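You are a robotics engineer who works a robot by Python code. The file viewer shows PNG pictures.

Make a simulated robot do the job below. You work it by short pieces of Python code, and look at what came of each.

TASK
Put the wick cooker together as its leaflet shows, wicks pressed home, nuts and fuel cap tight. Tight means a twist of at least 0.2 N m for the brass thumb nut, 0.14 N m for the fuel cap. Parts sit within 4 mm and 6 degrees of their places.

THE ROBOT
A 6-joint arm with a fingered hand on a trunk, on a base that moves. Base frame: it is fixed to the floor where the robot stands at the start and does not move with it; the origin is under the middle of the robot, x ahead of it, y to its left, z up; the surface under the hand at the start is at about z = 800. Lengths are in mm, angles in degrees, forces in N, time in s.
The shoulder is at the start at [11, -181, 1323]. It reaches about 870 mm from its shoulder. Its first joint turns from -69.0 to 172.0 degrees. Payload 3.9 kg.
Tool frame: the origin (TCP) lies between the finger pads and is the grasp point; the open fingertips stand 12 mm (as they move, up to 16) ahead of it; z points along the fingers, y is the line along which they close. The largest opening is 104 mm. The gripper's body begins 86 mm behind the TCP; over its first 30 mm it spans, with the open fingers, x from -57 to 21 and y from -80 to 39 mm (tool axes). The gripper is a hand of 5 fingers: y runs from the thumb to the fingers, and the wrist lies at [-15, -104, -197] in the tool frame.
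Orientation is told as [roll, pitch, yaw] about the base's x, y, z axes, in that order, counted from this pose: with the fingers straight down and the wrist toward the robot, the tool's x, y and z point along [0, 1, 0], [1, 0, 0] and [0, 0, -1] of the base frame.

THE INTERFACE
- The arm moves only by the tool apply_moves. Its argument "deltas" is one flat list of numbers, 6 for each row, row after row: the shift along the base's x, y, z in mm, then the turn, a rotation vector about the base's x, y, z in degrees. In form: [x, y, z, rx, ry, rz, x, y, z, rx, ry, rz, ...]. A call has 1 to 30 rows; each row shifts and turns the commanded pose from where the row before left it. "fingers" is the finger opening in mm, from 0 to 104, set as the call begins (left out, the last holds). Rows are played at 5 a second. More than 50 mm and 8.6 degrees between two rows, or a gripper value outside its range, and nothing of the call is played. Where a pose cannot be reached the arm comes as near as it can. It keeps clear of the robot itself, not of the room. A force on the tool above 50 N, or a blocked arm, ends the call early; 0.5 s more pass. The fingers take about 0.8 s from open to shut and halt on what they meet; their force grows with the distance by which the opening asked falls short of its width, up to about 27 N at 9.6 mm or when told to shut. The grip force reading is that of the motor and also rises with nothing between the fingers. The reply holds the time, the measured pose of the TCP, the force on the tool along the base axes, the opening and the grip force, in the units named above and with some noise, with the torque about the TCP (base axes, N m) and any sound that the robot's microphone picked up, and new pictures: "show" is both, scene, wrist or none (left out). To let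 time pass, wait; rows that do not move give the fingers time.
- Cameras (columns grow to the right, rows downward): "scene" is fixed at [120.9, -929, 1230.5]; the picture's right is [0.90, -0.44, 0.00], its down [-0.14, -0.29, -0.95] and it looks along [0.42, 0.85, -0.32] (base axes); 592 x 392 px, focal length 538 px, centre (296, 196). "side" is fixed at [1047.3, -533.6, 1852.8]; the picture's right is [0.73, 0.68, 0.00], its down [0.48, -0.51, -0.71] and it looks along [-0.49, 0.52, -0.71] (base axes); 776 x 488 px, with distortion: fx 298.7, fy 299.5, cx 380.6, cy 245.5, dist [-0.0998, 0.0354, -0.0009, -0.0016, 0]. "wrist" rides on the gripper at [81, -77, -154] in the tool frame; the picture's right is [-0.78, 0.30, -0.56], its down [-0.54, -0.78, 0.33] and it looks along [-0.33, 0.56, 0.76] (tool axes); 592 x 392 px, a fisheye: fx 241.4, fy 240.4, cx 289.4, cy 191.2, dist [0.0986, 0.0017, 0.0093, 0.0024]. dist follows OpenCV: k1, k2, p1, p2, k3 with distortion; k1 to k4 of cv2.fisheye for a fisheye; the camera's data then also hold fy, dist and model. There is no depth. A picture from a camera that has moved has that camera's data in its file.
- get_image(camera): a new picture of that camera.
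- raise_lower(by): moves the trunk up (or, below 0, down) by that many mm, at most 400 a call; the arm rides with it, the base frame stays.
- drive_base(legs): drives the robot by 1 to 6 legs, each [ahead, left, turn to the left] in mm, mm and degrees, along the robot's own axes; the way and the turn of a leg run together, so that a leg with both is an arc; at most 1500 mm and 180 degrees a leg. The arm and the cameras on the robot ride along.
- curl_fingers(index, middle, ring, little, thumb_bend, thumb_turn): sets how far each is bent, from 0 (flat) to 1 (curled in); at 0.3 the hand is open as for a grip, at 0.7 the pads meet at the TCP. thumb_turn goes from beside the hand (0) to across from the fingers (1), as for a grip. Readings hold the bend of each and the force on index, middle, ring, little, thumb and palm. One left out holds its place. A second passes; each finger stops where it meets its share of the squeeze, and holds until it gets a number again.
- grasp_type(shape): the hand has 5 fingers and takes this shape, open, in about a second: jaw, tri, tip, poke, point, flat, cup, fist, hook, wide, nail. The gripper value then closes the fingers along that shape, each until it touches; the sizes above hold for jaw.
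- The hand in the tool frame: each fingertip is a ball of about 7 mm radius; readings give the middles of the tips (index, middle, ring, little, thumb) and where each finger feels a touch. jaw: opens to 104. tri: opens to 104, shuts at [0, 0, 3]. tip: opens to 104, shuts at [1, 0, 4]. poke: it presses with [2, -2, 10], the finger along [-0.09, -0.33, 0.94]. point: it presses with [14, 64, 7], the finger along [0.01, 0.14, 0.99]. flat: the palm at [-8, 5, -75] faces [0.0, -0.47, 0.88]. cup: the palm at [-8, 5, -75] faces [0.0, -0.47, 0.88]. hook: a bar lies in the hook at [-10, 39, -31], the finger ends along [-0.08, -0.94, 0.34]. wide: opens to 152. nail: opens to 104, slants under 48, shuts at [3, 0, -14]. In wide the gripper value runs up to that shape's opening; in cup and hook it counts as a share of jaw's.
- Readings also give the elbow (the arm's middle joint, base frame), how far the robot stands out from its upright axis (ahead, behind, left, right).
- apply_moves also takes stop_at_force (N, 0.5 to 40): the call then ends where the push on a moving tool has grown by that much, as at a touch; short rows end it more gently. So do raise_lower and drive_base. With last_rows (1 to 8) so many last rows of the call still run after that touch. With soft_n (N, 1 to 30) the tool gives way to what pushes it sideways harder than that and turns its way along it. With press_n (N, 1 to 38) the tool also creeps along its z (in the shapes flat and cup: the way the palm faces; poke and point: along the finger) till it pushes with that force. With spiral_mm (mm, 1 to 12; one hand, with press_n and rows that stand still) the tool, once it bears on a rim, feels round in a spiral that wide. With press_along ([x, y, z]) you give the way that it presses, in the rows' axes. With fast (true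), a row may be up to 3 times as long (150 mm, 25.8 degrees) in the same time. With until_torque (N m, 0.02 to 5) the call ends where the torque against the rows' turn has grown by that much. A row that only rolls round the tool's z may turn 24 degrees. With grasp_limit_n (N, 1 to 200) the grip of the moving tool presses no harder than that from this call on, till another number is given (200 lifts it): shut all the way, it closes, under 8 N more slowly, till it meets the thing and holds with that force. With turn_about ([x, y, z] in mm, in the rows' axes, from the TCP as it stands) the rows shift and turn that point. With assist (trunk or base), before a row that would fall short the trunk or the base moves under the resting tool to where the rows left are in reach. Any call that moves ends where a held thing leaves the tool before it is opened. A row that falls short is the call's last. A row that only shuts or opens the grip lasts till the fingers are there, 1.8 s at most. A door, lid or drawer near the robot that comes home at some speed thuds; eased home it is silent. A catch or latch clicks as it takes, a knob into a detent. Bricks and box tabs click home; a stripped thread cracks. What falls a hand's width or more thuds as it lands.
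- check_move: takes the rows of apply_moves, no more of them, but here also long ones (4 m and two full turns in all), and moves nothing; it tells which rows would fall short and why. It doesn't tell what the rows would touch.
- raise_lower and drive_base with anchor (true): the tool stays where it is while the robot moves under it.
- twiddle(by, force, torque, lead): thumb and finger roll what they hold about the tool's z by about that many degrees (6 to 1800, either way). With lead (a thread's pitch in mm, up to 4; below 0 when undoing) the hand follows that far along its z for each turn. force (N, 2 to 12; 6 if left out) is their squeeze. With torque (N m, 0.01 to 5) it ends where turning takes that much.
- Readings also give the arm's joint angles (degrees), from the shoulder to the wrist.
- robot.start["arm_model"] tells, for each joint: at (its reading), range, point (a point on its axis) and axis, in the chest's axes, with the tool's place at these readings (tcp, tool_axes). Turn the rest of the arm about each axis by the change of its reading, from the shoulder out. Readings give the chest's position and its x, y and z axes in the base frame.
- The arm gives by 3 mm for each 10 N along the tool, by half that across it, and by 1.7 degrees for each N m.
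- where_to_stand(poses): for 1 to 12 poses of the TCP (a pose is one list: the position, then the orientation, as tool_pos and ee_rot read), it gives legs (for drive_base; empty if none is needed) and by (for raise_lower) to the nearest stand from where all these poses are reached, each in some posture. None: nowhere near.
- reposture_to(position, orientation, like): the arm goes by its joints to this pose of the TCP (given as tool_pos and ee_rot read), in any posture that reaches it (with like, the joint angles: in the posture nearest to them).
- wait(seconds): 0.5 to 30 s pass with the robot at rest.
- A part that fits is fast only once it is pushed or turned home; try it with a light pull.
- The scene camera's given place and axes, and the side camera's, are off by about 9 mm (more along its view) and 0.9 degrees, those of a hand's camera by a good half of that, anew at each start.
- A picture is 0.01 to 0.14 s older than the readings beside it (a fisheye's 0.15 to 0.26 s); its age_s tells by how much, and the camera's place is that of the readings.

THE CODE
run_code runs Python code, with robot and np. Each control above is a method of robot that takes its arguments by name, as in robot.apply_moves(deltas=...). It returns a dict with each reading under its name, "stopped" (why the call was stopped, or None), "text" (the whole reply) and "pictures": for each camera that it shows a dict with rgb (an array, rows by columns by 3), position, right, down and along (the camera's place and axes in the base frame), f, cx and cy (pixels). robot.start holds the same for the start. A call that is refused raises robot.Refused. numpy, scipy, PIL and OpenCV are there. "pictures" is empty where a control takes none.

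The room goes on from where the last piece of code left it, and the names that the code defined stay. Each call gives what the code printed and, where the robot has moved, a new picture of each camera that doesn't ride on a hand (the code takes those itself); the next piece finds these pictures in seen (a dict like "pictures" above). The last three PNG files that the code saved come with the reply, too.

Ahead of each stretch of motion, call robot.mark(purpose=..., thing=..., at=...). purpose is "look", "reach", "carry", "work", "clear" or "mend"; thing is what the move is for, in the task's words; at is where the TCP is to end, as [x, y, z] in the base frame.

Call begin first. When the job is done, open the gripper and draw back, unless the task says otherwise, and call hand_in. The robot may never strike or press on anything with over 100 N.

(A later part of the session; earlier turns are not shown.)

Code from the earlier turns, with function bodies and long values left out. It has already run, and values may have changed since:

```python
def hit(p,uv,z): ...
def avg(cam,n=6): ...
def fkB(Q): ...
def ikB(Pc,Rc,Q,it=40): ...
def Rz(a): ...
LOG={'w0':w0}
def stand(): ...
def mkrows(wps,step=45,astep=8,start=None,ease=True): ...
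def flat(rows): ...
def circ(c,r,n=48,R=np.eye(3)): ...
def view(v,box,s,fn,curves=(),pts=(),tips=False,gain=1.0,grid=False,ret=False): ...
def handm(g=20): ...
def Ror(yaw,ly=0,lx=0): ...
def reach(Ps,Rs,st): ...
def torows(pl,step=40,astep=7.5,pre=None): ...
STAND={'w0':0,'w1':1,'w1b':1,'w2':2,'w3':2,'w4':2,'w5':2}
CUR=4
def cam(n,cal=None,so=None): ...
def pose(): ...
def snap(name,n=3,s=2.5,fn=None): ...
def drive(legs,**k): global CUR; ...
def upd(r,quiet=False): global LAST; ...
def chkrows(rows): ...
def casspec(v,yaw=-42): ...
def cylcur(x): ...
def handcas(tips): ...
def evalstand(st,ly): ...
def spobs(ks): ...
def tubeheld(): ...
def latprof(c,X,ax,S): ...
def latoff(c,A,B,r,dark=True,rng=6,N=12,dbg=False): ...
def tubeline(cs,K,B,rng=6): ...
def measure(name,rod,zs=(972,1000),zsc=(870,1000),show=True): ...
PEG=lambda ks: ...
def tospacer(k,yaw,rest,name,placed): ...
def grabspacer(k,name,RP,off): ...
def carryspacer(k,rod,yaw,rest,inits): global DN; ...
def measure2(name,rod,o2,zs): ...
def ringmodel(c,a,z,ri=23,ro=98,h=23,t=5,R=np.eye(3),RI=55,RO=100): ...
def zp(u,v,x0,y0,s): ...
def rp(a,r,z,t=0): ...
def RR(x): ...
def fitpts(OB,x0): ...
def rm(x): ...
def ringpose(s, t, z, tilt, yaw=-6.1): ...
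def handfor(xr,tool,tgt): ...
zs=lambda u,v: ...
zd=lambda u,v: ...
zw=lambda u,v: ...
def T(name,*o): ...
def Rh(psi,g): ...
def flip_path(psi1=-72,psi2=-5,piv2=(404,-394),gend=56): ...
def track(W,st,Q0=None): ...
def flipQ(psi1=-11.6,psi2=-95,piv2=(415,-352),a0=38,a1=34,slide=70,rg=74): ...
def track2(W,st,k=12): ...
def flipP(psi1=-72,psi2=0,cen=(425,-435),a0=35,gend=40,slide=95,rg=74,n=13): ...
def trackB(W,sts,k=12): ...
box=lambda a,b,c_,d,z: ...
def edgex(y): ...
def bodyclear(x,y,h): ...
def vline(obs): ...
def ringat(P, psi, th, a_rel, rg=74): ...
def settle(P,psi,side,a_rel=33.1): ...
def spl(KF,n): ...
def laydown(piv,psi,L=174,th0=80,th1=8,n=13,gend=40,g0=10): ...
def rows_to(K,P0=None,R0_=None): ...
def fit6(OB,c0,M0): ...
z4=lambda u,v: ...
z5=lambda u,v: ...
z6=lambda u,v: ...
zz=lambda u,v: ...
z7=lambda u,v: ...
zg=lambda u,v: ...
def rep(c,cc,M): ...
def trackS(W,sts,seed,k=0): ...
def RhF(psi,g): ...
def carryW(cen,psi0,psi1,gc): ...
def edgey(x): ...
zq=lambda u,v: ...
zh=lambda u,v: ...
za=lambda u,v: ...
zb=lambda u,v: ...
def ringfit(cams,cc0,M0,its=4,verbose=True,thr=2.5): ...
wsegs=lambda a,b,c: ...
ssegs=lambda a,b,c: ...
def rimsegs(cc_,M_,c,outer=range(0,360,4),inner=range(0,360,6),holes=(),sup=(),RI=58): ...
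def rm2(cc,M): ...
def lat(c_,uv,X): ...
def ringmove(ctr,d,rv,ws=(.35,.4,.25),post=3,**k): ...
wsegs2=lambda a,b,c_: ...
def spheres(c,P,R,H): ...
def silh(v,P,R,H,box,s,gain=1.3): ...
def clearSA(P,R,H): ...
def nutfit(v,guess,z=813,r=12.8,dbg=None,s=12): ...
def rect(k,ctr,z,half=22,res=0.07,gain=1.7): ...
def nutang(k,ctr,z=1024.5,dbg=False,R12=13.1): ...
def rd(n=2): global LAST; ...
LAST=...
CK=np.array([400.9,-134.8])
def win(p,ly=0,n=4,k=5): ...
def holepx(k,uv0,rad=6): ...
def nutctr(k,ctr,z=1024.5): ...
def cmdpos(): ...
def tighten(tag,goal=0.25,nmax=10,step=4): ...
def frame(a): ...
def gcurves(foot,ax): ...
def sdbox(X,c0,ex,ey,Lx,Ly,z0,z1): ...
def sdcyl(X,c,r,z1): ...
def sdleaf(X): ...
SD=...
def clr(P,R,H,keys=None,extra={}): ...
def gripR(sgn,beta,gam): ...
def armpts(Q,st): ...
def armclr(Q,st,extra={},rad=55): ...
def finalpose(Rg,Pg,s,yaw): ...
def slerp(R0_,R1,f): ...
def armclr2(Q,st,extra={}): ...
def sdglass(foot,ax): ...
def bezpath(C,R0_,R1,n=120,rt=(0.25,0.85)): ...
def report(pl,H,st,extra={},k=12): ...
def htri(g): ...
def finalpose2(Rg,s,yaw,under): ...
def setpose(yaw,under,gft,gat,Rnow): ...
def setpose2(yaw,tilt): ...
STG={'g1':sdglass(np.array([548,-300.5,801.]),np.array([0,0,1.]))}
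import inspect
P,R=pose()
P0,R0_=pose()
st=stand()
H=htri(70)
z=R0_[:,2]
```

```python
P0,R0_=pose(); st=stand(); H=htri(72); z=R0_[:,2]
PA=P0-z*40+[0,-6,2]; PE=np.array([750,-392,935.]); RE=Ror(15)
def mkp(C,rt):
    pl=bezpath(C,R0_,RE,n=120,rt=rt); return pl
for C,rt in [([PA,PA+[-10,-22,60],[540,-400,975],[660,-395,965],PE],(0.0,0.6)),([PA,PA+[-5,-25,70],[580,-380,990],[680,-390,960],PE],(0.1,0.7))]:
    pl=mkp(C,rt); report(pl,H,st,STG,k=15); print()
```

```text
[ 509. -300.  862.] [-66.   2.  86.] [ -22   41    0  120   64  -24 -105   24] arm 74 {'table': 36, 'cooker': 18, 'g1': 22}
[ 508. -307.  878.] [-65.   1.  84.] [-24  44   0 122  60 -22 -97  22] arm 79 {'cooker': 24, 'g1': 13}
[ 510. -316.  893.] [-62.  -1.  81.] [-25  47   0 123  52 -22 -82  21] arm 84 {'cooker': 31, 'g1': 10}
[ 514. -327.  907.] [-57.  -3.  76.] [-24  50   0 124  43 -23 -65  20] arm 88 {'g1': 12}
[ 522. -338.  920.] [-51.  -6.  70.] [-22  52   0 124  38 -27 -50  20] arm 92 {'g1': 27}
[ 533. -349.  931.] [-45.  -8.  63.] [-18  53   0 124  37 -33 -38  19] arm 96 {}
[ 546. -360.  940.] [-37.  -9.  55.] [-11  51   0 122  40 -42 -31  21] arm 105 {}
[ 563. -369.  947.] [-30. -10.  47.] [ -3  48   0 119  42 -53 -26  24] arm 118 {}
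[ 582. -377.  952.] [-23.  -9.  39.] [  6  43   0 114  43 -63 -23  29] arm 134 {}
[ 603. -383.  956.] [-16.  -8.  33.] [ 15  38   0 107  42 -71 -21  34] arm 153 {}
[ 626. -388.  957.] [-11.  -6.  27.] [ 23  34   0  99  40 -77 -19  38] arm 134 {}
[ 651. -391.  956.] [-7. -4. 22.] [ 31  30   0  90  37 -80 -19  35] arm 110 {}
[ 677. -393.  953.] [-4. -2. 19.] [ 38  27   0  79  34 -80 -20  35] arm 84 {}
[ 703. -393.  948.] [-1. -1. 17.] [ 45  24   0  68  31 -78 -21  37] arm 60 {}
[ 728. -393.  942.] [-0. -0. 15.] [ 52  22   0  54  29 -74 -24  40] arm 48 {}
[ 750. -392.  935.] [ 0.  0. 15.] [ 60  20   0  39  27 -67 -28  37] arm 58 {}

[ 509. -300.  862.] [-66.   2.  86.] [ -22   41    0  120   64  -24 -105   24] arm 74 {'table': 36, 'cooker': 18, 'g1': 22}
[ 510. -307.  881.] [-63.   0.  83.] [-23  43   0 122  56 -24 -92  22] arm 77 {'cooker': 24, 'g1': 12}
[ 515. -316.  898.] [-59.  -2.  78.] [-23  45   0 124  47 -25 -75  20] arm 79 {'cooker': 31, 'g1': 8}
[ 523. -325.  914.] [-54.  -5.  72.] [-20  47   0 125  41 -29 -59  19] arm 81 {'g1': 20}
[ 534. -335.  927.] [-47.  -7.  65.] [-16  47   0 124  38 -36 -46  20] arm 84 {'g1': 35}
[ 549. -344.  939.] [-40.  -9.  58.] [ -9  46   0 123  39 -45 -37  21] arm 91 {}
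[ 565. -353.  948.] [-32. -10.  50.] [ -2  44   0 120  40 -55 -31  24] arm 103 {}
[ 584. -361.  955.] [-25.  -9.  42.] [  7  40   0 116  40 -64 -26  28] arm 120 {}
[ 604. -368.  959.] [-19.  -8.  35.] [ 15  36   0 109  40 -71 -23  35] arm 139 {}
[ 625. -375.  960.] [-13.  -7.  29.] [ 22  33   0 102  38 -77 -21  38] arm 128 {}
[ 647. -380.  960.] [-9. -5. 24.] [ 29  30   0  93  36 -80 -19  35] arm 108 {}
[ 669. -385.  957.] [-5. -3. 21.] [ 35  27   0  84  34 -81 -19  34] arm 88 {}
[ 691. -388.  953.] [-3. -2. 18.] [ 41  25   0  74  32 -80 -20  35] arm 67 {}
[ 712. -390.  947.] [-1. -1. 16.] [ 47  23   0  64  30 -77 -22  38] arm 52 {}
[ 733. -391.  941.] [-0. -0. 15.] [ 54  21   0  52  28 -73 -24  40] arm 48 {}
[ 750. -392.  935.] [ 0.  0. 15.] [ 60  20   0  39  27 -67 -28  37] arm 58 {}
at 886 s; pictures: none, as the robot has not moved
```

```python
PA=P0-z*50+[0,-10,3]
pl=mkp([PA,PA+[-22,-14,60],[530,-390,1000],[670,-392,962],PE],(0.0,0.6)); report(pl,H,st,STG,k=20)
pre=[np.r_[-z*10,0,0,0],np.r_[-z*18+[0,-2,0],0,0,0],np.r_[-z*22+[0,-8,3],0,0,0]]
rows=pre+list(torows(pl,36,7.5)); print(len(rows)); print(chkrows(np.array(rows)))
p=P0.copy()
for r in pre:
    p=p+r[:3]; print(p.round(),{k:int(v) for k,v in clr(p,R0_,H,extra=STG).items() if v<40})
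```

```text
[ 500. -303.  867.] [-66.   2.  86.] [ -25   43    0  122   63  -21 -103   22] arm 78 {'cooker': 19, 'g1': 24}
[ 497. -307.  880.] [-65.   2.  85.] [-27  46   0 123  59 -19 -95  21] arm 81 {'cooker': 21, 'g1': 22}
[ 496. -312.  892.] [-63.   0.  83.] [-28  49   0 125  52 -18 -84  19] arm 84 {'cooker': 25, 'g1': 23}
[ 497. -318.  904.] [-61.  -1.  80.] [-29  51   0 126  43 -18 -70  18] arm 86 {'cooker': 30, 'g1': 22}
[ 501. -325.  915.] [-57.  -3.  76.] [-29  53   0 126  36 -19 -56  18] arm 87 {'cooker': 35, 'g1': 25}
[ 506. -332.  926.] [-53.  -5.  72.] [-27  55   0 127  31 -22 -43  17] arm 88 {'g1': 33}
[ 514. -340.  935.] [-48.  -7.  66.] [-25  57   0 127  30 -26 -33  15] arm 90 {}
[ 524. -347.  944.] [-43.  -9.  61.] [-20  57   0 126  33 -32 -28  15] arm 94 {}
[ 536. -354.  951.] [-37.  -9.  55.] [-14  55   0 125  37 -40 -25  17] arm 101 {}
[ 550. -361.  956.] [-32. -10.  49.] [ -7  52   0 123  40 -50 -23  20] arm 111 {}
[ 565. -367.  960.] [-26.  -9.  43.] [  1  47   0 119  42 -58 -22  25] arm 122 {}
[ 582. -373.  963.] [-21.  -9.  38.] [  8  43   0 115  43 -66 -21  29] arm 135 {}
[ 600. -378.  964.] [-16.  -8.  33.] [ 15  39   0 109  42 -72 -20  33] arm 150 {}
[ 619. -382.  964.] [-12.  -6.  28.] [ 21  35   0 102  40 -77 -19  37] arm 139 {}
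[ 639. -385.  962.] [-9. -5. 25.] [ 27  32   0  95  38 -79 -19  36] arm 119 {}
[ 659. -388.  959.] [-6. -3. 21.] [ 33  29   0  87  36 -81 -19  34] arm 100 {}
[ 679. -390.  955.] [-4. -2. 19.] [ 38  26   0  79  33 -80 -20  35] arm 81 {}
[ 699. -391.  950.] [-2. -1. 17.] [ 44  24   0  70  31 -79 -21  36] arm 62 {}
[ 718. -392.  945.] [-1. -1. 16.] [ 49  22   0  60  29 -76 -23  39] arm 50 {}
[ 736. -392.  940.] [-0. -0. 15.] [ 55  21   0  50  28 -72 -25  40] arm 48 {}
[ 750. -392.  935.] [ 0.  0. 15.] [ 60  20   0  39  27 -67 -28  37] arm 58 {}
19
every row is in reach
[ 536. -296.  848.] {'table': 21, 'g2': 34, 'cooker': 23, 'g1': 5}
[ 520. -297.  855.] {'table': 29, 'cooker': 18, 'g1': 21}
[ 500. -303.  867.] {'cooker': 19, 'g1': 24}
at 886 s; pictures: scene, side
```

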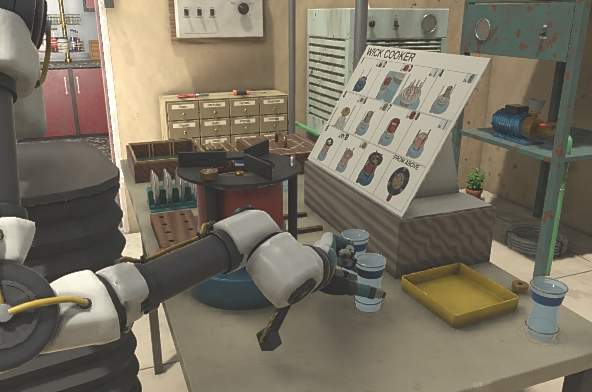

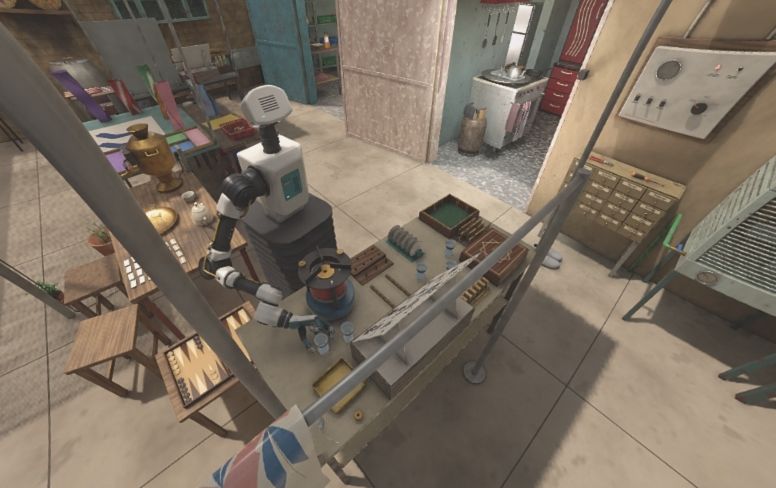

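```python
robot.mark(purpose='clear',thing='tea glass',at=[750,-392,935])
r=upd(robot.apply_moves(deltas=flat(rows+[[0]*6]),fingers=70))
print(stand(),LAST['joint angles'],LAST['elbow'])
snap('m1',fn='m1.png',s=2)
```

```text
t 891.3 P [750.3, -393.4, 932.2] rpy [0.0, 0.5, 15.2] F [-0.1, -0.5, 0.6] M [0.02, 0.0, -0.02] gap 69.3 gf 0.0 heard None stop 
(50.8, -42.9, 4.3, -74.09999999999991) [56.6, 20.7, 0.0, 49.7, 27.0, -72.4, -24.6] [361.4, -316.5, 1091.9]
at 891 s; pictures: scene, side, m1.png
```

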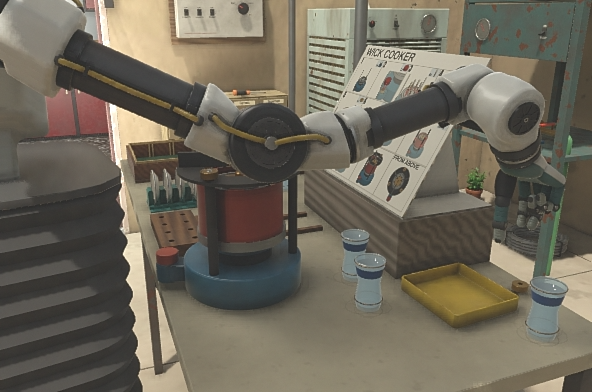

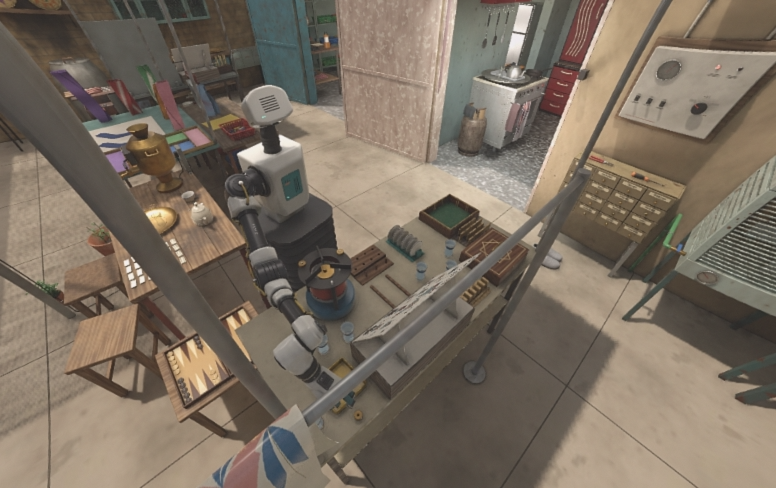

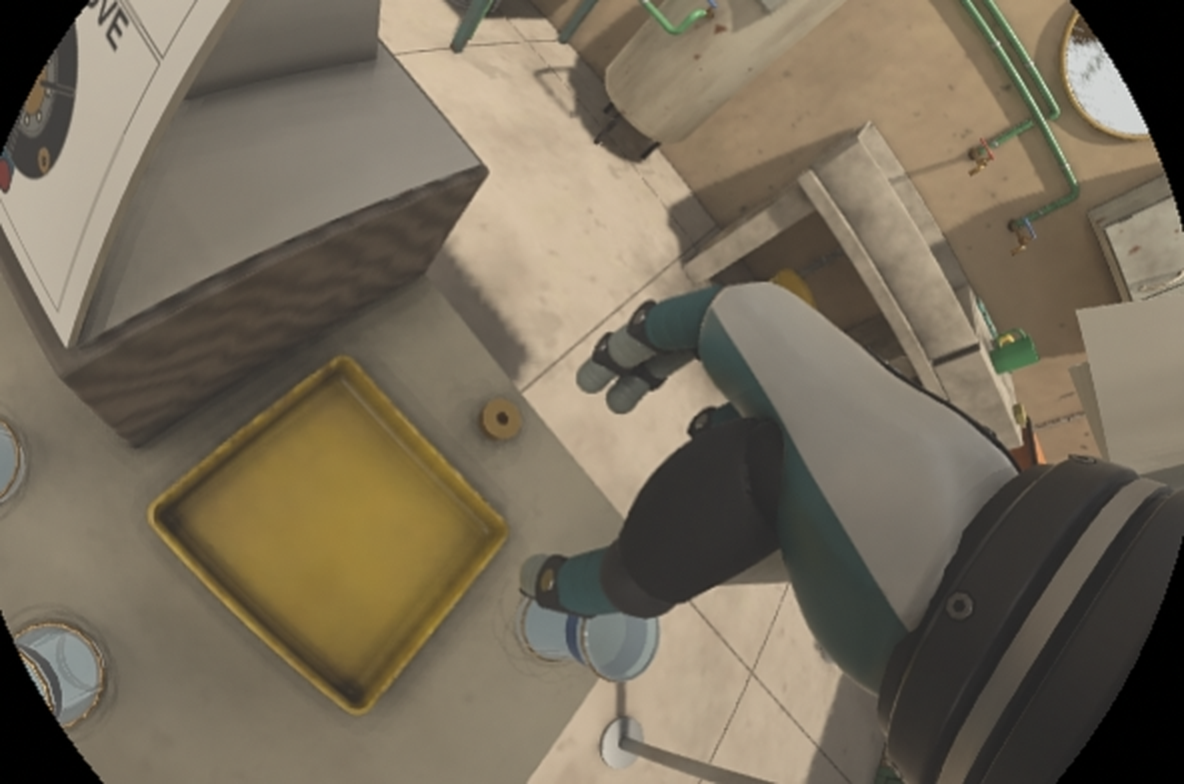

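```python
uv=holepx('m1',(251,209),rad=5); N2=hit(cam('m1'),uv,815.5); print(uv,N2)
for nm,u in (('trayc1',(342/2,354/2)),('trayc2',(507/2,533/2)),('trayc3',(357/2,713/2)),('trayc4',(149/2,515/2))):
    print(nm,hit(cam('m1'),u,824).round(1))
print('edge',hit(cam('m1'),(428/2,277/2),801).round(),hit(cam('m1'),(620/2,515/2),801).round())
P,R=pose()
G=np.array([N2[0]+0.8,N2[1],813.6])
for yaw in (0,15,30):
    rows=mkrows([(G+[0,0,48],Ror(yaw)),(G,None)],step=45,astep=8)
    print(yaw,robot.check_move(deltas=flat(rows))['text'][:600])
print(robot.where_to_stand(poses=[[*G,0,0,15]])['text'])
for h in (15,20,25,28):
  for (x,y) in ((50,-43),(55,-43),(60,-43)):
    s=(x,y,h,-75); print(h,x,'body',int(bodyclear(x,y,h)),[ (yaw,int(reach([G],[Ror(yaw)],s)[0][0]),reach([G],[Ror(yaw)],s)[1][0].round().astype(int).tolist()) for yaw in (0,15)])
```

```text
[250.8 208.8] [ 807.4 -374.1  815.5]
trayc1 [ 756.  -282.7  824. ]
trayc2 [ 751.  -420.8  824. ]
trayc3 [ 627.  -416.4  824. ]
trayc4 [ 630.3 -282.5  824. ]
edge [ 850. -270.  801.] [ 829. -490.  801.]
0 would fall short: row 2, 3, 4, 5 (row 2: the arm is stretched; short by 10.0 mm and 1.0 degrees; the last pose is in reach with the trunk moved by -200.0 mm; with assist the robot looks for a place from which the rows are in reach)
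fingertips at the last pose, as now bent (base frame): [[850.0, -364.0, 810.0], [850.0, -381.0, 810.0], [800.0, -398.0, 869.0], [799.0, -409.0, 876.0], [765.0, -372.0, 811.0]]
15 would fall short: row 2, 3, 4, 5 (row 2: the arm is stretched; short by 21.0 mm and 0.0 degrees; the last pose is in reach with the trunk moved by -250.0 mm; with assist the robot looks for a place from which the rows are in reach)
fingertips at the last pose, as now bent (base frame): [[846.0, -353.0, 810.0], [850.0, -369.0, 810.0], [807.0, -399.0, 869.0], [809.0, -410.0, 876.0], [766.0, -384.0, 811.0]]
30 would fall short: row 2, 3, 4 (row 2: the arm is stretched; short by 31.0 mm and 5.0 degrees; the last pose is in reach with the trunk moved by -150.0 mm; with assist the robot looks for a place from which the rows are in reach)
fingertips at the last pose, as now bent (base frame): [[840.0, -344.0, 810.0], [848.0, -358.0, 810.0], [814.0, -398.0, 869.0], [819.0, -408.0, 876.0], [770.0, -394.0, 811.0]]
legs: [[75.0, 0.0, 0.0], [0.0, 0.0, 15.0]]
by: -200.0
15 50 body 36 [(0, -99, [67, 23, 0, 2, 20, -35, -17]), (15, -99, [68, 25, 0, 2, 33, -42, -42])]
15 55 body 31 [(0, -99, [67, 23, 0, 2, 20, -35, -18]), (15, -99, [68, 25, 0, 2, 34, -42, -42])]
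15 60 body 26 [(0, -99, [66, 23, 0, 2, 21, -35, -18]), (15, -99, [68, 26, 0, 2, 34, -42, -42])]
20 50 body 31 [(0, -99, [64, 29, 0, 4, 24, -36, -18]), (15, -99, [64, 31, 0, 6, 37, -44, -42])]
20 55 body 26 [(0, -99, [64, 29, 0, 4, 24, -36, -18]), (15, -99, [64, 31, 0, 7, 38, -44, -42])]
20 60 body 21 [(0, -99, [64, 29, 0, 3, 25, -35, -19]), (15, -99, [63, 31, 0, 7, 38, -44, -42])]
25 50 body 26 [(0, -99, [47, 35, 0, 28, 29, -45, -9]), (15, -99, [59, 36, 0, 10, 42, -45, -41])]
25 55 body 21 [(0, 18, [52, 35, 0, 21, 29, -42, -12]), (15, -99, [59, 37, 0, 10, 43, -45, -41])]
25 60 body 16 [(0, 28, [45, 36, 0, 31, 29, -46, -8]), (15, -99, [53, 37, 0, 19, 43, -48, -36])]
28 50 body 24 [(0, 24, [46, 39, 0, 26, 32, -44, -9]), (15, -99, [55, 40, 0, 14, 46, -47, -39])]
28 55 body 19 [(0, 31, [41, 39, 0, 34, 32, -46, -6]), (15, -99, [58, 41, 0, 9, 46, -43, -42])]
28 60 body 14 [(0, 32, [38, 40, 0, 38, 33, -48, -3]), (15, -99, [49, 41, 0, 23, 47, -48, -34])]
at 891 s; pictures: scene, side
```

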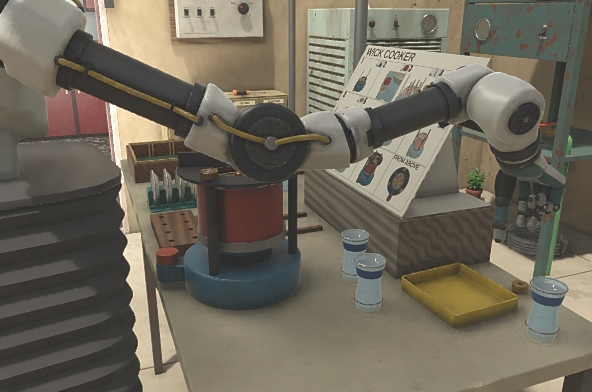

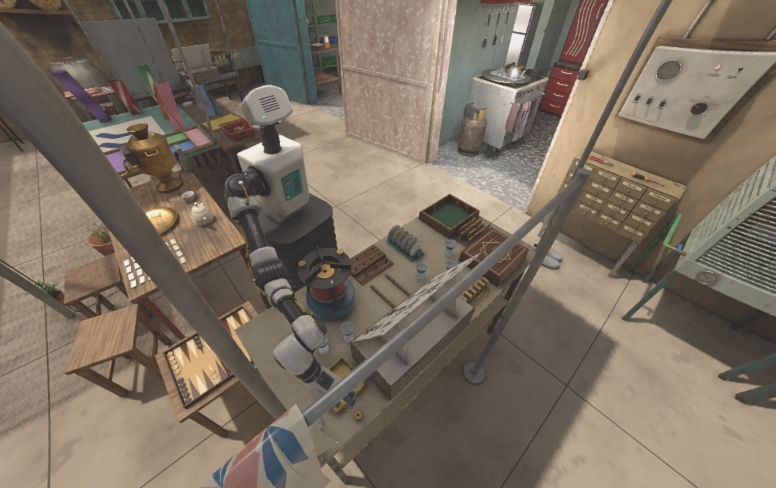

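```python
print(LAST['chest position'],LAST['chest axes'],LAST['stands out'])
x0,y0,h0,dz0=stand(); CP=np.array(LAST['chest position'],float); CA=np.array(LAST['chest axes'],float).T
cl=Rz(-h0)@(CP-[x0,y0,0]); Al=Rz(-h0)@CA; print(cl,Al.round(3))
def chestf(x,y,h,ddz=0): return np.array([x,y,0])+Rz(h)@cl+[0,0,ddz],Rz(h)@Al
def ikreal(P,R,c,A,Q0):
    Q,e=ikB(np.array([A.T@(P-c)]),np.array([A.T@R]),np.array([Q0],float),it=60); return Q[0],e[0]
def armreal(Q,c,A):
    p,r,ps,axs=fkB(np.atleast_2d(Q)); ps=ps[0]@A.T+c; sh,el,wr=ps[1],ps[2],ps[4]; t=np.linspace(0,1,8)[:,None]
    return np.concatenate([sh+(el-sh)*t,el+(wr-el)*t,ps[5:6]]),el
rad=np.r_[[50]*6,55,60,60,55,50,40,35,35,45,55,50]
Qn=np.array(LAST['joint angles']); P,R=pose()
c,A=chestf(x0,y0,h0); Q,e=ikreal(P,R,c,A,Qn); X,el=armreal(Q,c,A); print('now',Q.round(),e,el.round(),LAST['elbow'])
for h in (20,24,28,32):
  for x in (48,55):
    for ddz in (0,-15):
      c,A=chestf(x,-43,h,ddz); s=''
      for yaw in (0,10):
        Q,e=ikreal(G,Ror(yaw),c,A,[45,35,0,35,30,-45,-10]); X,el=armreal(Q,c,A); ck=(SD['cooker'](X)-rad).min()
        s+=f' | yaw{yaw} e{e:.0f} q{Q.round().astype(int).tolist()} el{el.round().astype(int).tolist()} ck{ck:.0f}'
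      Q,e=ikreal(P,R,c,A,Qn); X,el=armreal(Q,c,A)
      print(h,x,ddz,'body',int(bodyclear(x,-43,h)),s,'| here',Q.round().astype(int).tolist())
```

```text
[32.3, -51.0, 1248.9] [[0.9962, 0.0803, -0.0325], [-0.0803, 0.9968, 0.0031], [0.0326, -0.0005, 0.9995]] [742.0, 323.0, 294.0, 483.0]
[ -19.1   -6.7 1248.9] [[ 1. -0.  0.]
 [ 0.  1. -0.]
 [-0.  0.  1.]]
now [ 57.  21.   0.  48.  27. -71. -25.] 2.825378786673531e-13 [ 366. -320. 1097.] [361.4, -316.5, 1091.9]
20 48 0 body 33  | yaw0 e6 q[60, 30, 0, 14, 25, -40, -15] el[431, -272, 1122] ck37 | yaw10 e15 q[68, 31, 0, 2, 34, -39, -36] el[444, -274, 1160] ck74 | here [34, 46, 0, 70, 46, -71, -10]
20 48 -15 body 33  | yaw0 e0 q[55, 31, 0, 24, 24, -46, -10] el[420, -281, 1087] ck10 | yaw10 e7 q[57, 32, 0, 21, 34, -47, -27] el[425, -287, 1100] ck25 | here [34, 47, 0, 71, 46, -73, -9]
20 55 0 body 26  | yaw0 e0 q[52, 30, 0, 27, 25, -45, -10] el[420, -283, 1090] ck14 | yaw10 e4 q[64, 31, 0, 8, 35, -41, -34] el[445, -279, 1144] ck61 | here [31, 47, 0, 73, 47, -71, -8]
20 55 -15 body 26  | yaw0 e0 q[49, 31, 0, 34, 25, -49, -7] el[411, -290, 1064] ck2 | yaw10 e0 q[57, 32, 0, 22, 34, -48, -27] el[430, -289, 1099] ck26 | here [32, 48, 0, 74, 48, -73, -8]
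24 48 0 body 29  | yaw0 e0 q[47, 35, 0, 31, 28, -46, -7] el[415, -288, 1080] ck10 | yaw10 e3 q[59, 36, 0, 13, 38, -43, -32] el[442, -281, 1129] ck48 | here [24, 55, 0, 74, 54, -66, -4]
24 48 -15 body 29  | yaw0 e0 q[45, 36, 0, 37, 28, -50, -5] el[408, -296, 1058] ck5 | yaw10 e0 q[51, 37, 0, 29, 38, -50, -24] el[423, -295, 1083] ck18 | here [25, 56, 0, 75, 54, -68, -4]
24 55 0 body 22  | yaw0 e0 q[42, 36, 0, 38, 29, -48, -4] el[409, -298, 1064] ck9 | yaw10 e0 q[48, 37, 0, 30, 39, -49, -23] el[423, -298, 1087] ck22 | here [21, 57, 0, 77, 55, -65, -2]
24 55 -15 body 22  | yaw0 e0 q[41, 37, 0, 43, 29, -52, -2] el[404, -305, 1047] ck10 | yaw10 e0 q[45, 38, 0, 37, 38, -52, -19] el[415, -307, 1063] ck17 | here [21, 58, 0, 78, 56, -67, -1]
28 48 0 body 26  | yaw0 e0 q[38, 41, 0, 41, 33, -48, -2] el[406, -304, 1063] ck14 | yaw10 e0 q[43, 42, 0, 34, 43, -49, -21] el[420, -303, 1082] ck23 | here [10, 67, 0, 78, 64, -57, 3]
28 48 -15 body 26  | yaw0 e0 q[36, 42, 0, 45, 33, -51, 0] el[401, -312, 1047] ck17 | yaw10 e0 q[40, 43, 0, 40, 43, -51, -17] el[412, -312, 1062] ck22 | here [10, 69, 0, 79, 66, -57, 4]
28 55 0 body 19  | yaw0 e0 q[34, 41, 0, 46, 34, -49, 1] el[402, -314, 1054] ck21 | yaw10 e0 q[38, 43, 0, 41, 44, -50, -17] el[413, -315, 1069] ck27 | here [5, 70, 0, 81, 66, -54, 5]
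28 55 -15 body 19  | yaw0 e0 q[33, 43, 0, 50, 34, -52, 3] el[398, -322, 1040] ck24 | yaw10 e0 q[36, 44, 0, 45, 44, -52, -14] el[407, -323, 1052] ck29 | here [4, 72, 0, 82, 68, -54, 7]
32 48 0 body 24  | yaw0 e0 q[28, 47, 0, 47, 38, -48, 4] el[400, -322, 1058] ck30 | yaw10 e0 q[32, 48, 0, 42, 49, -49, -15] el[411, -321, 1071] ck33 | here [-10, 82, 0, 80, 79, -41, 9]
32 48 -15 body 24  | yaw0 e0 q[27, 48, 0, 51, 39, -50, 6] el[397, -331, 1045] ck32 | yaw10 e0 q[30, 49, 0, 47, 49, -50, -12] el[406, -331, 1057] ck36 | here [-18, 90, 0, 83, 85, -35, 14]
32 55 0 body 17  | yaw0 e0 q[25, 47, 0, 51, 39, -48, 6] el[397, -333, 1054] ck38 | yaw10 e0 q[28, 49, 0, 47, 50, -49, -11] el[406, -333, 1065] ck42 | here [-11, 80, 0, 84, 74, -41, 14]
32 55 -15 body 17  | yaw0 e0 q[23, 49, 0, 55, 40, -50, 8] el[395, -341, 1042] ck40 | yaw10 e0 q[26, 50, 0, 51, 50, -50, -9] el[402, -342, 1053] ck43 | here [-9, 80, 0, 85, 74, -43, 15]
at 891 s; pictures: none, as the robot has not moved
```

```python
LOG['md']=avg('side',6); cs=cam(LOG['md'])
def foot(x,y,h,z):
    a=np.linspace(0,2*np.pi,73); pts=np.c_[np.where(np.cos(a)>0,294,323)*np.cos(a),294*np.sin(a),np.full(73,z)]
    return pts@Rz(h).T+[x,y,0]
view(LOG['md'],(120,160,380,400),4.5,'md.png',curves=[foot(53,-43,27,200)],pts=[[-240,-185,0],[-240,-185,700],[-240,-185,750]],gain=1.4)
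view(LOG['md'],(120,160,380,400),4.5,'md2.png',gain=1.6)
```

```text
at 891 s; pictures: md.png, md2.png
```

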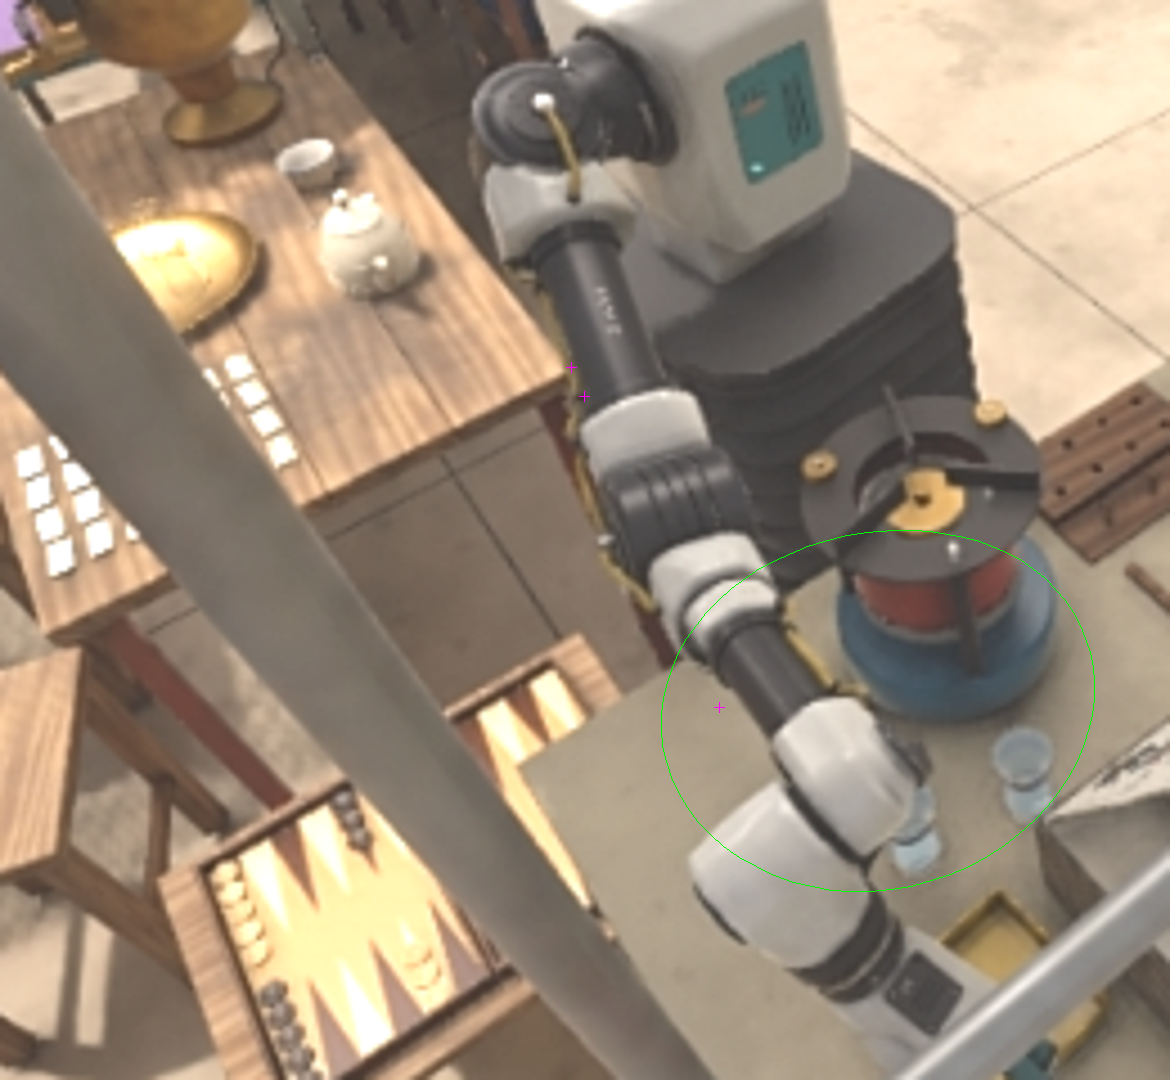

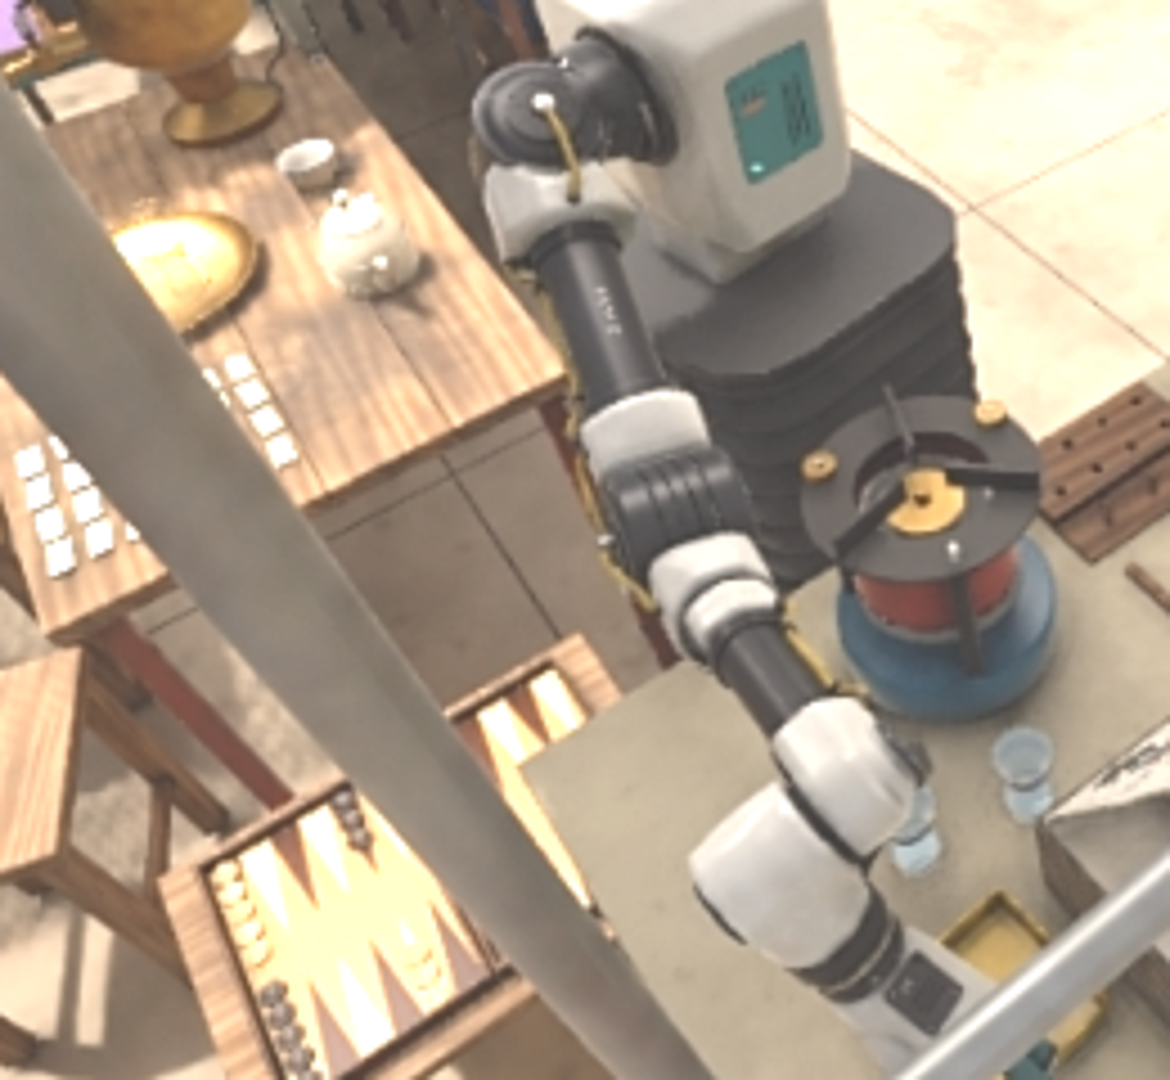

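```python
robot.mark(purpose='reach',thing='brass thumb nut',at=[808,-374,814])
r=drive([[0,0,23.0]],anchor=True,stop_at_force=8)
print(LAST['joint angles'],LAST['elbow'],LAST['chest position'])
for yaw in (0,10,15):
    rows=mkrows([(G+[0,0,48],Ror(yaw)),(G-[0,0,2],None)],step=45,astep=8)
    print(yaw,robot.check_move(deltas=flat(rows))['text'][:500])
snap('m2',fn='m2.png',s=2)
```

```text
t 897.4 P [747.8, -392.7, 932.9] rpy [0.3, 0.4, 15.4] F [0.8, 0.1, -0.3] M [0.01, -0.02, 0.02] gap 69.3 gf 0.1 heard None stop stopped in leg 1: the robot was blocked (the scanner: something stands
(48.9, -43.3, 25.5, -74.40000000000009)
[19.6, 58.8, 0.0, 77.2, 56.9, -64.4, -1.3] [336.1, -420.0, 1094.0] [32.2, -59.2, 1248.6]
0 every row is in reach
fingertips at the last pose, as now bent (base frame): [[852.0, -365.0, 807.0], [852.0, -382.0, 807.0], [803.0, -399.0, 866.0], [802.0, -410.0, 873.0], [767.0, -374.0, 808.0]]
10 every row is in reach
fingertips at the last pose, as now bent (base frame): [[850.0, -358.0, 807.0], [853.0, -374.0, 807.0], [807.0, -400.0, 866.0], [808.0, -411.0, 873.0], [768.0, -381.0, 808.0]]
15 would fall short: row 5 (row 5: the arm is stretched; short by 14.0 mm and 0.0 degrees; the last pose is in reach with the trunk moved by -150.0 mm; with assist the robot looks for a place from which the rows are in reach)
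fingertips at the last pose, as now bent (base frame): [[848.0, -354.0, 807.0], [853.0, -371.0, 807.0], [810.0, -400.0, 866.0], [812.0, -411.0, 873.0], [768.0, -385.0, 808.0]]
at 897 s; pictures: scene, side, m2.png
```

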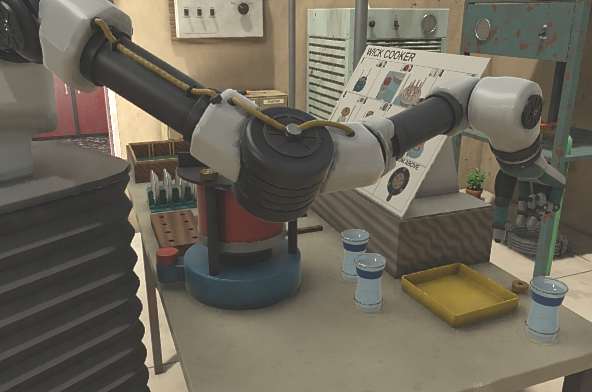

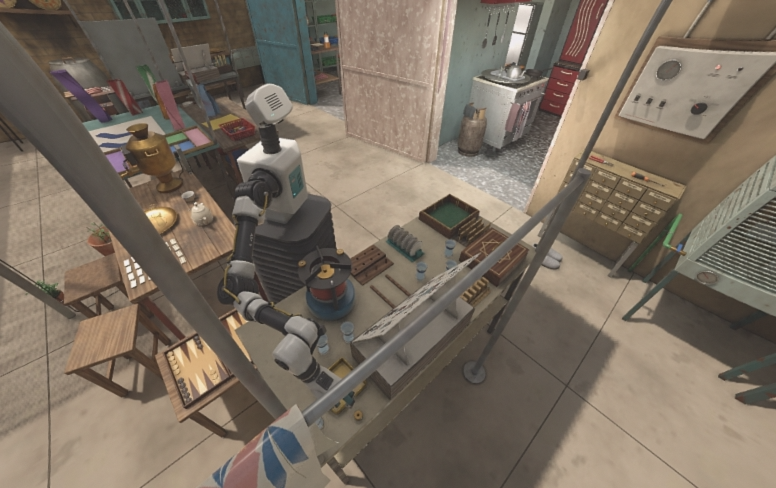

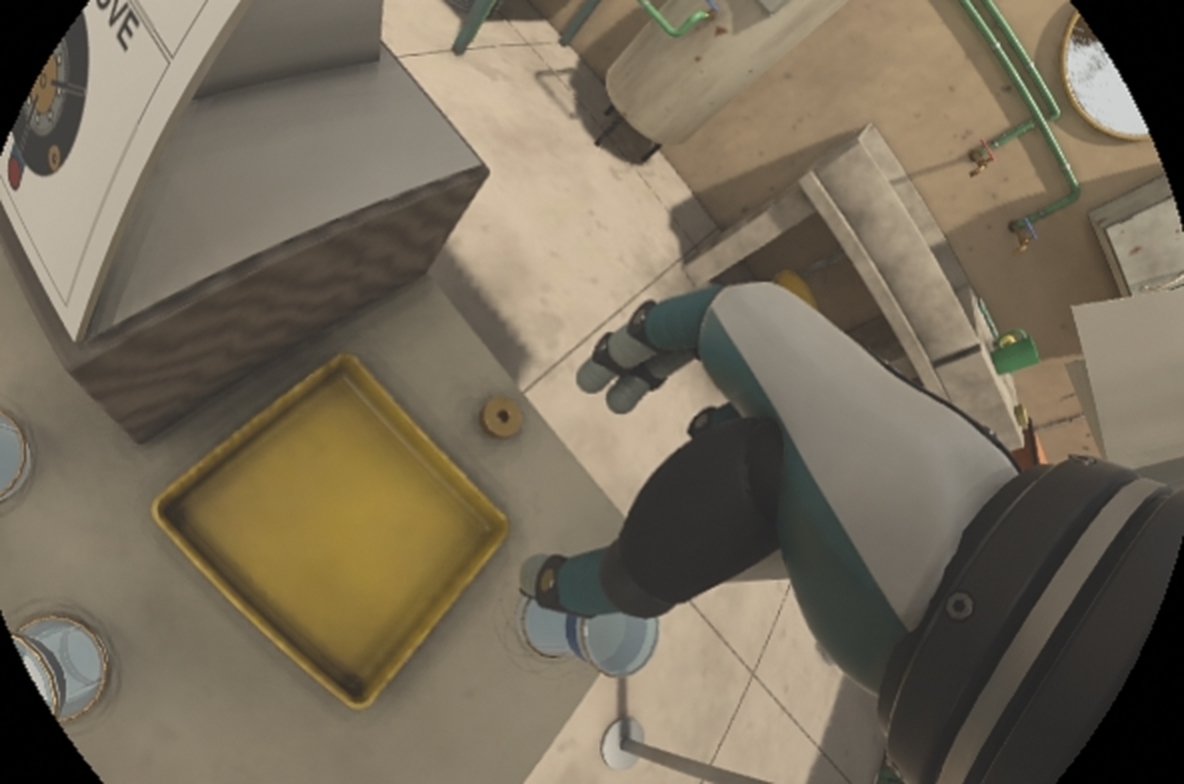

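```python
print(r['stopped'])
uv=holepx('m2',(251.5,208),rad=5); N2=hit(cam('m2'),uv,815.5); print(uv,N2)
CP=np.array(LAST['chest position'],float); CA=np.array(LAST['chest axes'],float).T
P,R=pose(); Qn=np.array(LAST['joint angles']); Q,e=ikreal(P,R,CP,CA,Qn); X,el=armreal(Q,CP,CA); print(Q.round(),el.round(),LAST['elbow'])
G=np.array([N2[0]+0.8,N2[1],813.6])
for yaw in (0,4,7,10):
    for dz in (48,20,0):
        Q,e=ikreal(G+[0,0,dz],Ror(yaw),CP,CA,[45,35,0,35,30,-45,-10]); X,el=armreal(Q,CP,CA)
        print(yaw,dz,round(e,1),Q.round().astype(int).tolist(),el.round(),'ck',(SD['cooker'](X)-rad).min().round(),{k:int(v) for k,v in clr(G+[0,0,dz],Ror(yaw),handm(36),extra=STG).items() if v<40})
```

```text
stopped in leg 1: the robot was blocked (the scanner: something stands in the base's way); the commanded pose is now the measured one
[251.3 207.6] [ 807.1 -372.3  815.5]
[ 20.  58.   0.  76.  57. -64.  -2.] [ 340. -420. 1092.] [336.1, -420.0, 1094.0]
0 48 0.0 [40, 39, 0, 48, 29, -56, 0] [ 399. -313. 1066.] ck 23.0 {'leaf': 26, 'tray': 37}
0 20 0.0 [42, 37, 0, 41, 29, -51, -2] [ 404. -302. 1067.] ck 14.0 {'table': 21, 'leaf': 32, 'tray': 19}
0 0 0.0 [45, 36, 0, 34, 29, -47, -5] [ 411. -292. 1073.] ck 9.0 {'table': 1, 'leaf': 39, 'tray': 8}
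4 48 0.0 [41, 40, 0, 47, 33, -56, -6] [ 401. -314. 1071.] ck 27.0 {'leaf': 31, 'tray': 37}
4 20 0.0 [43, 38, 0, 39, 33, -51, -9] [ 407. -303. 1073.] ck 18.0 {'table': 21, 'leaf': 36, 'tray': 19}
4 0 0.0 [47, 37, 0, 32, 33, -47, -13] [ 416. -292. 1081.] ck 14.0 {'table': 1, 'tray': 8}
7 48 0.0 [42, 40, 0, 45, 35, -57, -10] [ 404. -315. 1075.] ck 29.0 {'leaf': 35, 'tray': 37}
7 20 0.0 [45, 38, 0, 38, 36, -52, -14] [ 411. -303. 1079.] ck 21.0 {'table': 21, 'leaf': 39, 'tray': 19}
7 0 0.0 [49, 37, 0, 28, 36, -47, -19] [ 422. -291. 1091.] ck 20.0 {'table': 1, 'tray': 8}
10 48 0.0 [44, 40, 0, 44, 38, -57, -15] [ 407. -315. 1080.] ck 32.0 {'leaf': 39, 'tray': 37}
10 20 0.0 [47, 39, 0, 35, 38, -52, -20] [ 416. -303. 1086.] ck 25.0 {'table': 21, 'tray': 19}
10 0 0.0 [54, 37, 0, 20, 39, -45, -28] [ 435. -286. 1112.] ck 35.0 {'table': 1, 'tray': 9}
at 897 s; pictures: none, as the robot has not moved
```

```python
def elbowcyl(Q,c,A,r=55,hl=55,el0=None):
    p,r_,ps,axs=fkB(np.atleast_2d(Q)); ps=ps[0]@A.T+c; axs=axs[0]@A.T; sh,el,wr=ps[1],ps[2],ps[4]
    n=np.cross(el-sh,wr-el); n/=np.linalg.norm(n); 
    if el0 is not None: el=np.array(el0,float)
    a=np.cross(n,[0,0,1.]); a/=np.linalg.norm(a); Rr=np.c_[a,np.cross(n,a),n]
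    return [circ(el+n*s,r,R=Rr) for s in(-hl,hl)],n,el
cv,n,el=elbowcyl(Qn,CP,CA,el0=LAST['elbow']); print(n,el)
sc=avg('scene',4); sd=avg('side',4)
view(sc,(150,60,420,260),4,'e1.png',curves=cv,pts=[el],gain=1.3)
view(sd,(190,230,350,360),7,'e2.png',curves=cv,pts=[el],gain=1.4)
sup=np.array([[CK[0]+r_*np.cos(np.radians(-83)),CK[1]+r_*np.sin(np.radians(-83)),1034] for r_ in np.linspace(20,101,10)]); ring=circ([CK[0],CK[1],1010],101)
OB=np.r_[sup,ring]
for yaw in (0,5,8,10):
  for dz in (48,20,0):
    Q,e=ikreal(G+[0,0,dz],Ror(yaw),CP,CA,[45,35,0,35,30,-45,-10]); cv,n,el=elbowcyl(Q,CP,CA); q=OB-el; h=q@n; rr=np.linalg.norm(q-h[:,None]*n,axis=1); a=np.c_[rr-55,np.abs(h)-55]
    print(yaw,dz,el.round(),n.round(2),(np.linalg.norm(np.maximum(a,0),axis=1)+np.minimum(a.max(1),0)).min().round(1))
```

```text
[-0.1 -0.6  0.8] [ 336.1 -420.  1094. ]
0 48 [ 399. -313. 1066.] [-0.2 -0.9  0.2] 29.3
0 20 [ 404. -302. 1067.] [-0.2 -0.9  0.2] 14.1
0 0 [ 411. -292. 1073.] [-0.3 -0.9  0. ] 0.4
5 48 [ 402. -315. 1072.] [-0.2 -0.9  0.2] 31.4
5 20 [ 408. -303. 1075.] [-0.3 -0.9  0.1] 16.4
5 0 [ 418. -292. 1084.] [-0.4 -0.9 -0.1] 5.4
8 48 [ 405. -315. 1077.] [-0.3 -0.9  0.2] 31.8
8 20 [ 412. -303. 1081.] [-0.3 -0.9  0.1] 13.9
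8 0 [ 425. -290. 1095.] [-0.4 -0.9 -0.3] 24.5
10 48 [ 407. -315. 1080.] [-0.3 -0.9  0.2] 31.8
10 20 [ 416. -303. 1086.] [-0.3 -0.9  0. ] 10.2
10 0 [ 435. -286. 1112.] [-0.5 -0.5 -0.7] 29.6
at 897 s; pictures: e1.png, e2.png
```

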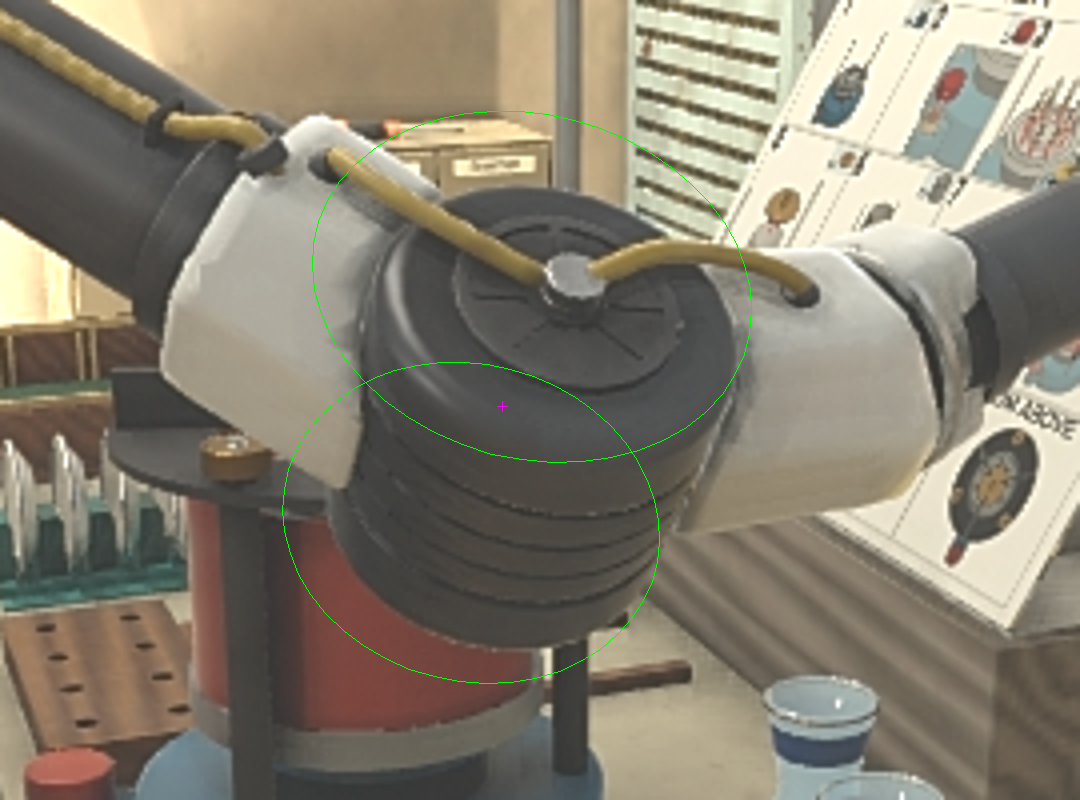

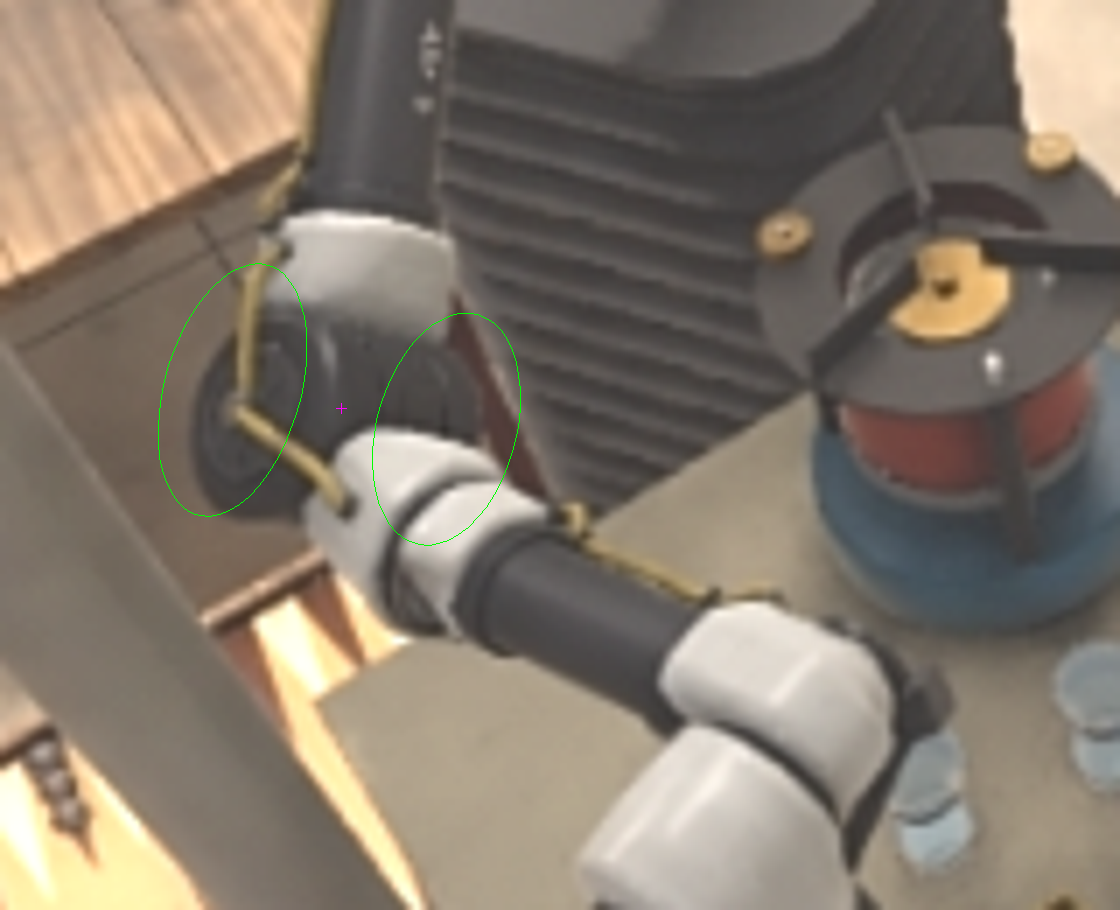

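```python
robot.mark(purpose='reach',thing='brass thumb nut',at=[808,-372,814])
r=upd(robot.grasp_type(shape='tip'))
P,R=pose(); R8=Ror(8); G=np.array([N2[0],N2[1],813.6])+0.8*R8[:,1]
pl=bezpath([P,P+[15,0,-8],G+[-10,-10,75],G+[0,0,62],G+[0,0,45]],R,R8,rt=(0.3,0.7))
rows=list(torows(pl,28,6))+[[0]*6]; print(chkrows(np.array(rows)))
r=upd(robot.apply_moves(deltas=flat(rows),fingers=36))
print(LAST['joint angles'],LAST['elbow'],LAST['chest position'],cmdpos())
snap('m3',fn='m3.png',s=2)
```

```text
t 898.3 P [747.8, -392.7, 933.0] rpy [0.3, 0.4, 15.4] F [0.4, 0.3, 0.0] M [0.0, -0.01, -0.01] gap 97.7 gf 0.0 heard None stop 
every row is in reach
t 900.1 P [808.1, -373.8, 859.5] rpy [-0.2, 0.3, 8.2] F [-0.4, 0.1, 0.5] M [0.0, 0.02, 0.01] gap 36.6 gf 0.1 heard None stop 
[42.0, 40.3, 0.0, 45.9, 36.1, -57.2, -11.5] [404.3, -316.5, 1074.0] [32.3, -58.8, 1248.6] [ 809.5 -372.4  858. ]
at 900 s; pictures: scene, side, m3.png
```

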